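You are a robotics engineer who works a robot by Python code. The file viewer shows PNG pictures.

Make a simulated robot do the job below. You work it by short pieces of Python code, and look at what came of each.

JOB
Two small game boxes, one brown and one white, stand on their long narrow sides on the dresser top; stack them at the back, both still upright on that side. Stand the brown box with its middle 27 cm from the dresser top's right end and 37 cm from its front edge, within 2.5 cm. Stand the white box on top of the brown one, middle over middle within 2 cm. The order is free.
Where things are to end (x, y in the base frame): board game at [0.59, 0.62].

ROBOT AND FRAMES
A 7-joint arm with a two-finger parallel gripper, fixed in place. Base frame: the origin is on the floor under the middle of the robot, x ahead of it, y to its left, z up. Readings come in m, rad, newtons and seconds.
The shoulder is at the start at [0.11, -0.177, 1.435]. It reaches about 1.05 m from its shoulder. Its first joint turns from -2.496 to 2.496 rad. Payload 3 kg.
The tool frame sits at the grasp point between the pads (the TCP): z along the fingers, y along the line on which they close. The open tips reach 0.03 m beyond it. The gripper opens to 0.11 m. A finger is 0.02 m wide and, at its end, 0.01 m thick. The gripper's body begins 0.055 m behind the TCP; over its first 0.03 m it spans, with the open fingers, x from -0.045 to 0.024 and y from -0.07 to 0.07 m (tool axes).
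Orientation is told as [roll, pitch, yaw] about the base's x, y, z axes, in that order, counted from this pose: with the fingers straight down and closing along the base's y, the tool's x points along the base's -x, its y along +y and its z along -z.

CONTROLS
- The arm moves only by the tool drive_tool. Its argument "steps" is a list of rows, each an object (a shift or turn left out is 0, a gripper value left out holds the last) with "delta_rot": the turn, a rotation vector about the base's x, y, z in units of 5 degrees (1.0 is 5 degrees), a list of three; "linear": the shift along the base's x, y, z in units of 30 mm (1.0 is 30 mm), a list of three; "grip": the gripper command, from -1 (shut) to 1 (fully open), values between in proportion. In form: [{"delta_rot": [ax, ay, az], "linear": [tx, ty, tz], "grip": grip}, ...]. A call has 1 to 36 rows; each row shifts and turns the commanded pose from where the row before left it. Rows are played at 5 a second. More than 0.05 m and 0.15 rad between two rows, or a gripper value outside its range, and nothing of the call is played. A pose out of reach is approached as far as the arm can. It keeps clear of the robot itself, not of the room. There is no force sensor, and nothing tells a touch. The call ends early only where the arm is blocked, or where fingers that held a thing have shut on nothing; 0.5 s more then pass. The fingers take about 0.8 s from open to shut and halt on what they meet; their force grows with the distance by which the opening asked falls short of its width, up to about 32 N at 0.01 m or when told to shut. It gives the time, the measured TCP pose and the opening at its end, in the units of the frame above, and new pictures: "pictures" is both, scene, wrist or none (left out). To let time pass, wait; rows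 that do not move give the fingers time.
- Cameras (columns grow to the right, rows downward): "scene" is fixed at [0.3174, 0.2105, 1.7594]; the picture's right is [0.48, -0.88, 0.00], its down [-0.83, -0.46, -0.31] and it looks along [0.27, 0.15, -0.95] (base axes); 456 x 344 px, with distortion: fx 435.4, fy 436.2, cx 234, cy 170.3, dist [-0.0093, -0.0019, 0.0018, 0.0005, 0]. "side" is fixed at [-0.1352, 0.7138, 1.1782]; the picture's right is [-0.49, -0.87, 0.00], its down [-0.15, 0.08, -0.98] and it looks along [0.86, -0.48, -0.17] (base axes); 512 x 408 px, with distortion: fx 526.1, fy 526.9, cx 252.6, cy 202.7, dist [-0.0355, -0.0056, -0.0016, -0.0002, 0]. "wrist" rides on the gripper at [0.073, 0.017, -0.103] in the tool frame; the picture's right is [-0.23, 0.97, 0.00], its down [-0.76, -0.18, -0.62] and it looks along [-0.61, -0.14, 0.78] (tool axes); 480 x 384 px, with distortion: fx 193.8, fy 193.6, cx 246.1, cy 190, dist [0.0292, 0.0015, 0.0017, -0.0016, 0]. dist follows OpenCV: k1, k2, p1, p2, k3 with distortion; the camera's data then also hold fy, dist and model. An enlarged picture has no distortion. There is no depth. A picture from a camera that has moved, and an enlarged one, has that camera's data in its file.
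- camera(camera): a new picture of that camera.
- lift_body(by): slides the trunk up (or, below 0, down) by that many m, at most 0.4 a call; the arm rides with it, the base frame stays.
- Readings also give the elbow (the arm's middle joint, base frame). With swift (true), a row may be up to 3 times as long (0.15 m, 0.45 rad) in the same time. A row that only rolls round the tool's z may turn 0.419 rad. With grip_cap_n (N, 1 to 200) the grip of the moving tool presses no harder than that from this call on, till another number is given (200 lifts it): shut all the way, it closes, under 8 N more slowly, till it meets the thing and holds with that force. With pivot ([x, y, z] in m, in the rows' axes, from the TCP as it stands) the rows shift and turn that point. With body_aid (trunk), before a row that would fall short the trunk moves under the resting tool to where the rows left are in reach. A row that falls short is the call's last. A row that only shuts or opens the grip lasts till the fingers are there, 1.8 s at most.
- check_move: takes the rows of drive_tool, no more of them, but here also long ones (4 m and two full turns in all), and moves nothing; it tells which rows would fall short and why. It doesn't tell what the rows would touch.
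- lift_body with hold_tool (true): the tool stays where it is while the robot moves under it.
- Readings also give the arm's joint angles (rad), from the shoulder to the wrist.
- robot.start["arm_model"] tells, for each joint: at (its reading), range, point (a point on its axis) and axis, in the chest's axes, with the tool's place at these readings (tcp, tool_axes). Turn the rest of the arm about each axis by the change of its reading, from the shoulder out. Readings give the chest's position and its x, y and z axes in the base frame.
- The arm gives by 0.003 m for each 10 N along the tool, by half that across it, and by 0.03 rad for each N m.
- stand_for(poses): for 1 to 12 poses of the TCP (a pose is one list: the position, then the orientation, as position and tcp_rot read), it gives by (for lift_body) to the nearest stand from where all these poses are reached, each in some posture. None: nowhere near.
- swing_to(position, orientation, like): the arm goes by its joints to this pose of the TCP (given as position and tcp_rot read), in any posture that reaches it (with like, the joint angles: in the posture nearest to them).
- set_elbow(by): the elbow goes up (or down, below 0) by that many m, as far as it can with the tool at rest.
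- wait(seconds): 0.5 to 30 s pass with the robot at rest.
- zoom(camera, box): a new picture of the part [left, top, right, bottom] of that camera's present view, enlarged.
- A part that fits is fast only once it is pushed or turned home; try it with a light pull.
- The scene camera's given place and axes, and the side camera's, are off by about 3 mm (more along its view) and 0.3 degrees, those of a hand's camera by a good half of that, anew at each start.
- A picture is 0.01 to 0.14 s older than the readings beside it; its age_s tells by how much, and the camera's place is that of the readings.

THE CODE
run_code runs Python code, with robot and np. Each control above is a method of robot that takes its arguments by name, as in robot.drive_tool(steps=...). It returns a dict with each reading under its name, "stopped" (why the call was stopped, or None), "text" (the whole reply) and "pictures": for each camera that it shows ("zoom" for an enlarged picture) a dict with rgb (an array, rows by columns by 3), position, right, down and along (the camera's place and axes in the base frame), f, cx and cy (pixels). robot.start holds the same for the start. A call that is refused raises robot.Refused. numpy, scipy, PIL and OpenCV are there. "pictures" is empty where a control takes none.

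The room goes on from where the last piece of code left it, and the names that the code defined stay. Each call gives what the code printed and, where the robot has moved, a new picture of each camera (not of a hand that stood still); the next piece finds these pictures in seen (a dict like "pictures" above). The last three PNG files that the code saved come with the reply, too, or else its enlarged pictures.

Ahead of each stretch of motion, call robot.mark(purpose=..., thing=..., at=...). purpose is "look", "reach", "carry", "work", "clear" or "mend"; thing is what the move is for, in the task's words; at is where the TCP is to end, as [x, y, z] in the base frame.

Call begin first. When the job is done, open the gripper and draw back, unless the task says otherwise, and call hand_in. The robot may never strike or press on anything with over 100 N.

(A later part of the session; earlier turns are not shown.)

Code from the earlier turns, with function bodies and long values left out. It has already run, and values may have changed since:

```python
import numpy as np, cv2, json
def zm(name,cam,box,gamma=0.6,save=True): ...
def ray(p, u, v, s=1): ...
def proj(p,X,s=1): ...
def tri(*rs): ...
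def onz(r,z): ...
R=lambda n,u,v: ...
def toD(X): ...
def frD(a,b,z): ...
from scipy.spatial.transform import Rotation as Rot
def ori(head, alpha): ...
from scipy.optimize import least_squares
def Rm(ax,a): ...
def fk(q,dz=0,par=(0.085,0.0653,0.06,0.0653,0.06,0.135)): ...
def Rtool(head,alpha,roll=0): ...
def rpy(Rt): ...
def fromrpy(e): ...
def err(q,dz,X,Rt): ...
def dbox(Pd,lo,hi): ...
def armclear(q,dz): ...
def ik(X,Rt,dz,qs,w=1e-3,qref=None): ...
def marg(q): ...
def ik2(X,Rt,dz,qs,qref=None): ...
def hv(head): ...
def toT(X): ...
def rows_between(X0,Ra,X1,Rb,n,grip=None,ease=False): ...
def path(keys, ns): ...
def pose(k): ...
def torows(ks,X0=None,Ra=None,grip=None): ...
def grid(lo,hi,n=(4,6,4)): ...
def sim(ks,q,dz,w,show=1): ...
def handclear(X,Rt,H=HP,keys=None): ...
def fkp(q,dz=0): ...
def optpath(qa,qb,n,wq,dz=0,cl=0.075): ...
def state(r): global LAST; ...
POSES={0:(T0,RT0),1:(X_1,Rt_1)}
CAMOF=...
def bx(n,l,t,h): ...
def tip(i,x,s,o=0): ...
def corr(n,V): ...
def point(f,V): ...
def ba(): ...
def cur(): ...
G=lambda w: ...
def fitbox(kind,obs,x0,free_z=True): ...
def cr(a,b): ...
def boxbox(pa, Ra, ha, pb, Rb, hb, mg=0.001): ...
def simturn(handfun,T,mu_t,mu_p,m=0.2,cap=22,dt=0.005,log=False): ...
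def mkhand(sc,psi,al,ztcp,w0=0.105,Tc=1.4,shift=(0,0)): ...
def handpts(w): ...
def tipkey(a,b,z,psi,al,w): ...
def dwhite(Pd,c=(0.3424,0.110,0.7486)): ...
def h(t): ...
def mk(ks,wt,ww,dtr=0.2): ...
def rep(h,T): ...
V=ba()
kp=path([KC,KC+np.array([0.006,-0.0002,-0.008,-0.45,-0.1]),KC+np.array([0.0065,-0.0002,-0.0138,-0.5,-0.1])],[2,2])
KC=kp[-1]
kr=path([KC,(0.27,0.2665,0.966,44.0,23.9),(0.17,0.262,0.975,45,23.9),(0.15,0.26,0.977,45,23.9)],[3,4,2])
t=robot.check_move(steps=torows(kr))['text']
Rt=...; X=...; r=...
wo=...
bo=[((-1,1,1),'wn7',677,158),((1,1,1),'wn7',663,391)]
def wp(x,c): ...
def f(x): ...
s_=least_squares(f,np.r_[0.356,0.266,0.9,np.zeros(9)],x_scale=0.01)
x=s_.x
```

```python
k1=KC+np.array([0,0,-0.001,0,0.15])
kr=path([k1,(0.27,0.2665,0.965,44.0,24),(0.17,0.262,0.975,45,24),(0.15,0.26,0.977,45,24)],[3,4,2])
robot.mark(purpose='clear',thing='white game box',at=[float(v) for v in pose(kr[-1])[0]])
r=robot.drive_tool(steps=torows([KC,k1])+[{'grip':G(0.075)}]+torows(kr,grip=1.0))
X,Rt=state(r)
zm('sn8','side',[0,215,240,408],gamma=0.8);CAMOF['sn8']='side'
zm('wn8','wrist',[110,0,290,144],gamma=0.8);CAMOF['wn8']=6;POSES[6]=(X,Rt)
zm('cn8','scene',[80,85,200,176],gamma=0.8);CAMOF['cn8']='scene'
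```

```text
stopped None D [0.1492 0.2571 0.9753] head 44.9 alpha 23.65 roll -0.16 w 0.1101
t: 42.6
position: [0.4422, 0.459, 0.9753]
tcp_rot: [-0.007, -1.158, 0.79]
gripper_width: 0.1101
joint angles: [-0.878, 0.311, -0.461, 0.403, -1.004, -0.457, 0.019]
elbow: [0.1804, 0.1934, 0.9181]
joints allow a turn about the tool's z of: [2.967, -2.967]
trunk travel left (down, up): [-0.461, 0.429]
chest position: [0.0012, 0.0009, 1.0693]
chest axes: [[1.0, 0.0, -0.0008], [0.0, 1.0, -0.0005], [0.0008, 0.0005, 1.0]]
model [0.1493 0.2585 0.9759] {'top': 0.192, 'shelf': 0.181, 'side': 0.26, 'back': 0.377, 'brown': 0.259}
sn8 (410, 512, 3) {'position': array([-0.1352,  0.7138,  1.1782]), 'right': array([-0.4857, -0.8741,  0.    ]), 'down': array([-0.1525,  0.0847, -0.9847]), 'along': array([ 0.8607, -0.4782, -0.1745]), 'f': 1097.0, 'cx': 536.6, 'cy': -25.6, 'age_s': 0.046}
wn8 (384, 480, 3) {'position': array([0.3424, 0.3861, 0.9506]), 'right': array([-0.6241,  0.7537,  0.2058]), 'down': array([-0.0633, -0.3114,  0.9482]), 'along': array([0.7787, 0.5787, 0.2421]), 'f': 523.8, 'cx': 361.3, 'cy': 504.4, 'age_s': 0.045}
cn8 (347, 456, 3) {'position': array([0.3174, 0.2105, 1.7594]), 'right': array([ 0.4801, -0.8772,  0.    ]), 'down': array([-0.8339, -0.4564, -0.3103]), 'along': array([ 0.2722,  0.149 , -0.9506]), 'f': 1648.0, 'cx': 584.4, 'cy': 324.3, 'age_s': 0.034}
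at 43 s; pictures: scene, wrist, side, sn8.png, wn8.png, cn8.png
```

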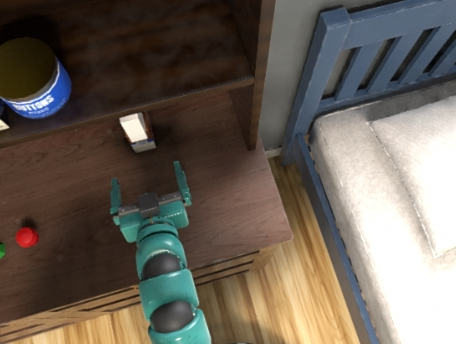

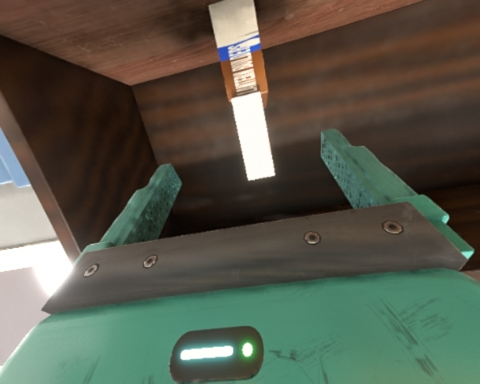

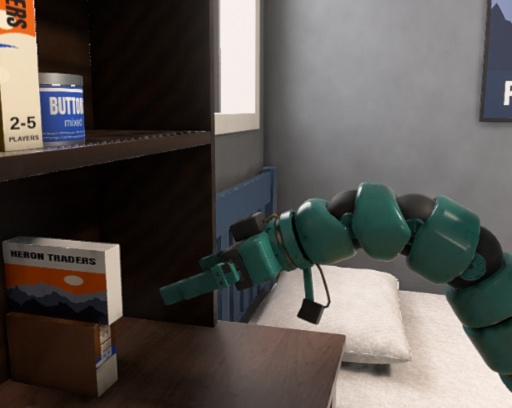

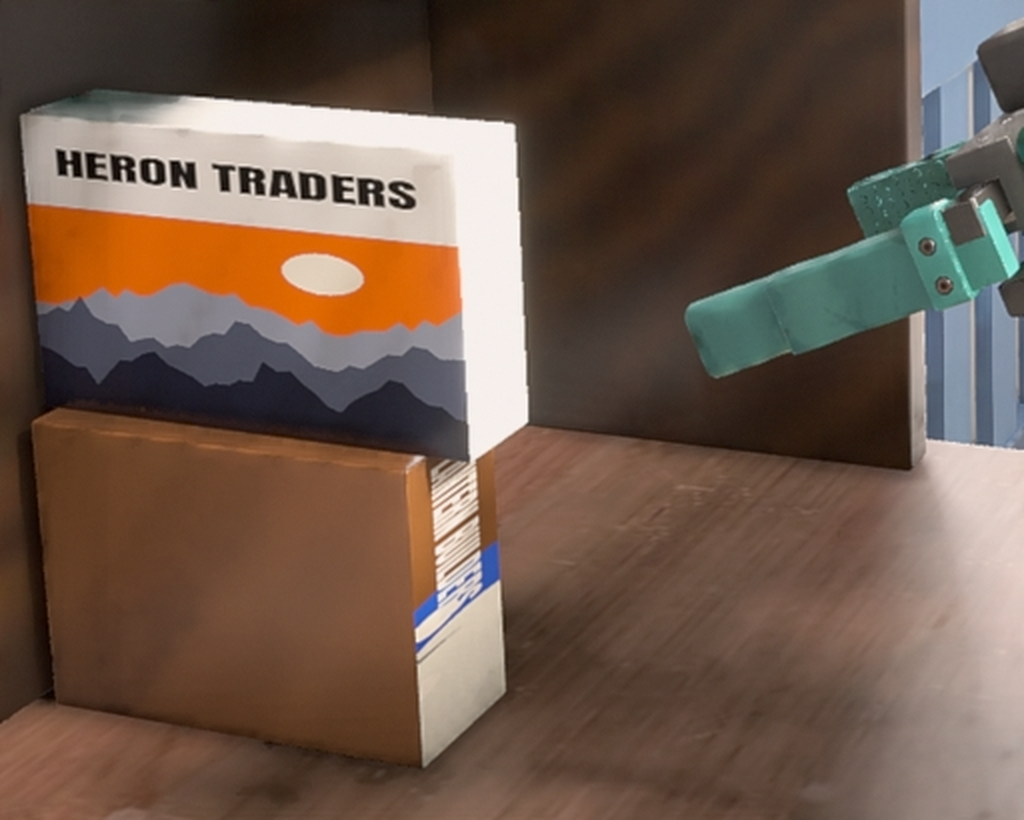

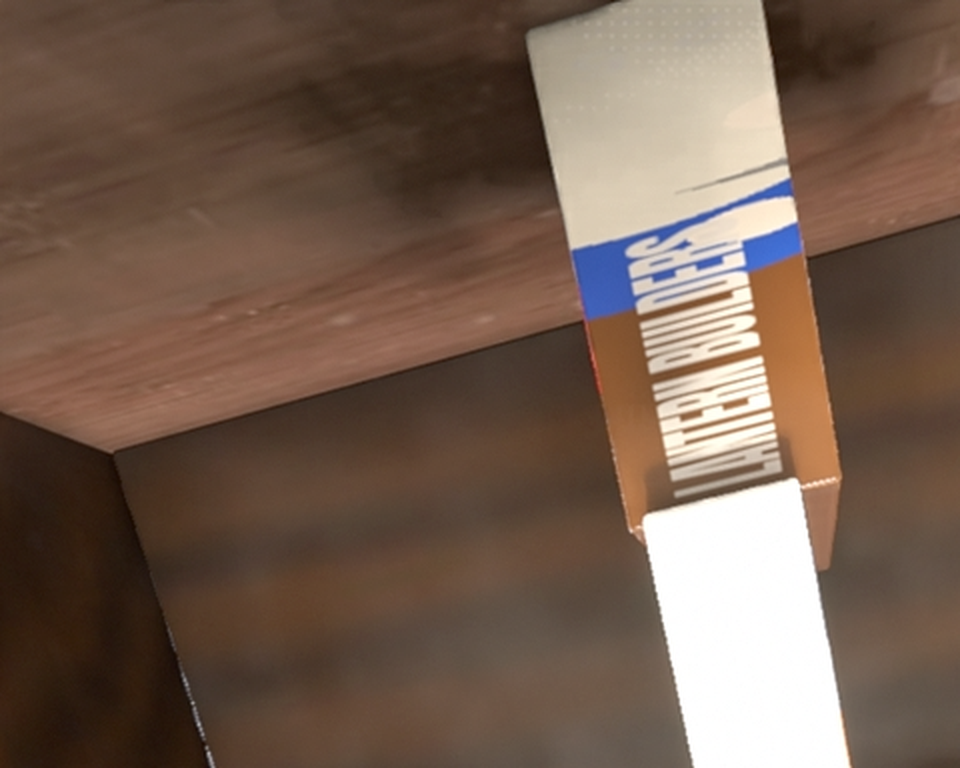

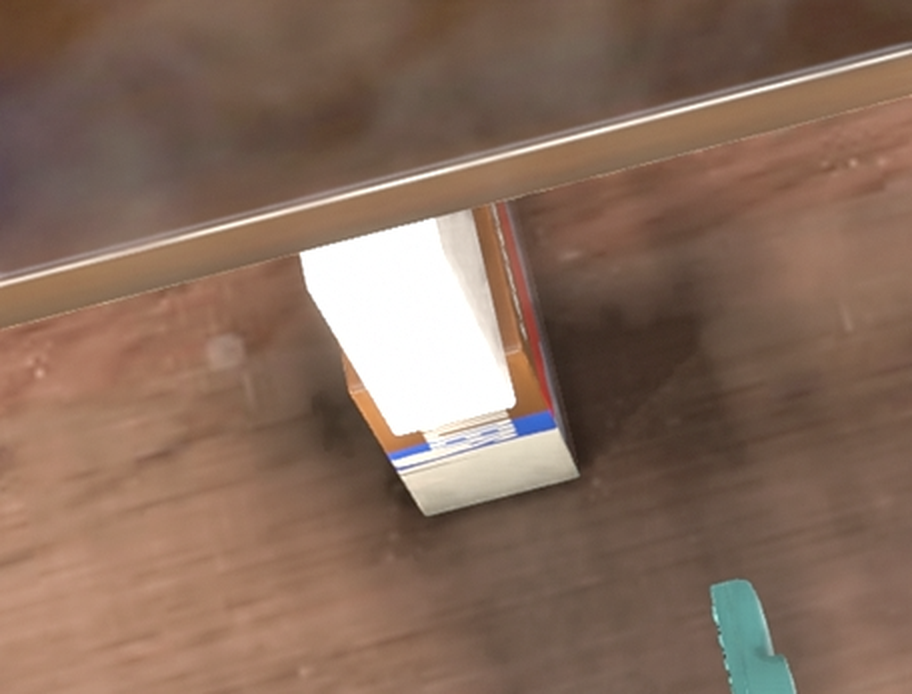

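```python
xb=fitbox('b',[((1,1,1),'sn8',31,421,2),((-1,1,1),'sn8',406,472,2),((-1,1,0),'sn8',423,769,2),((-1,-1,0),'sn8',507,691,2),((-1,1,0),'cn8',426,517,2),((-1,-1,0),'cn8',580,476,2),((-1,-1,0),'wn8',525,33,2),((-1,1,1),'wn8',842,477,2)],[0.36,0.266,0])
xw=fitbox('w',[((1,1,1),'sn8',19,113,2),((-1,-1,1),'sn8',516,123,2),((-1,1,0),'sn8',471,465,2),((-1,-1,0),'sn8',529,421,2),((-1,1,0),'cn8',395,437,2),((-1,-1,0),'cn8',516,405,2),((-1,1,0),'wn8',798,477,2),((-1,-1,0),'wn8',642,516,2)],[0.356,0.266,0,0.9])
print('brown from right end',xb[1]-V['corner'][1],'from front',xb[0]-V['corner'][0],'base',frD(xb[0],xb[1],0))
print('white offset',xw[:2]-xb[:2],np.linalg.norm(xw[:2]-xb[:2]))
```

```text
[ 0.3619  0.2666 -0.0052] [ 0.5  1.9 -0.   1.5 -0.1  1.1 -1.2  2.6 -3.6  0.8 -2.5  2.5 -2.3  1.3
 -3.2  5.5]
[ 0.3554  0.2639 -0.0072  0.9004] [ 0.8  3.  -1.1  3.3 -0.4 -0.1 -0.3  2.4 -1.9  0.3 -2.8  2.4 -2.5  3.4
 -2.   2.7]
brown from right end 0.2687517633802315 from front 0.3608594728261714 base [0.5873 0.6148 0.    ]
white offset [-0.0065 -0.0026] 0.006990459260928892
at 43 s; pictures: none, as the robot has not moved
```

Request:
hand_in()

```text
Handed in.
```

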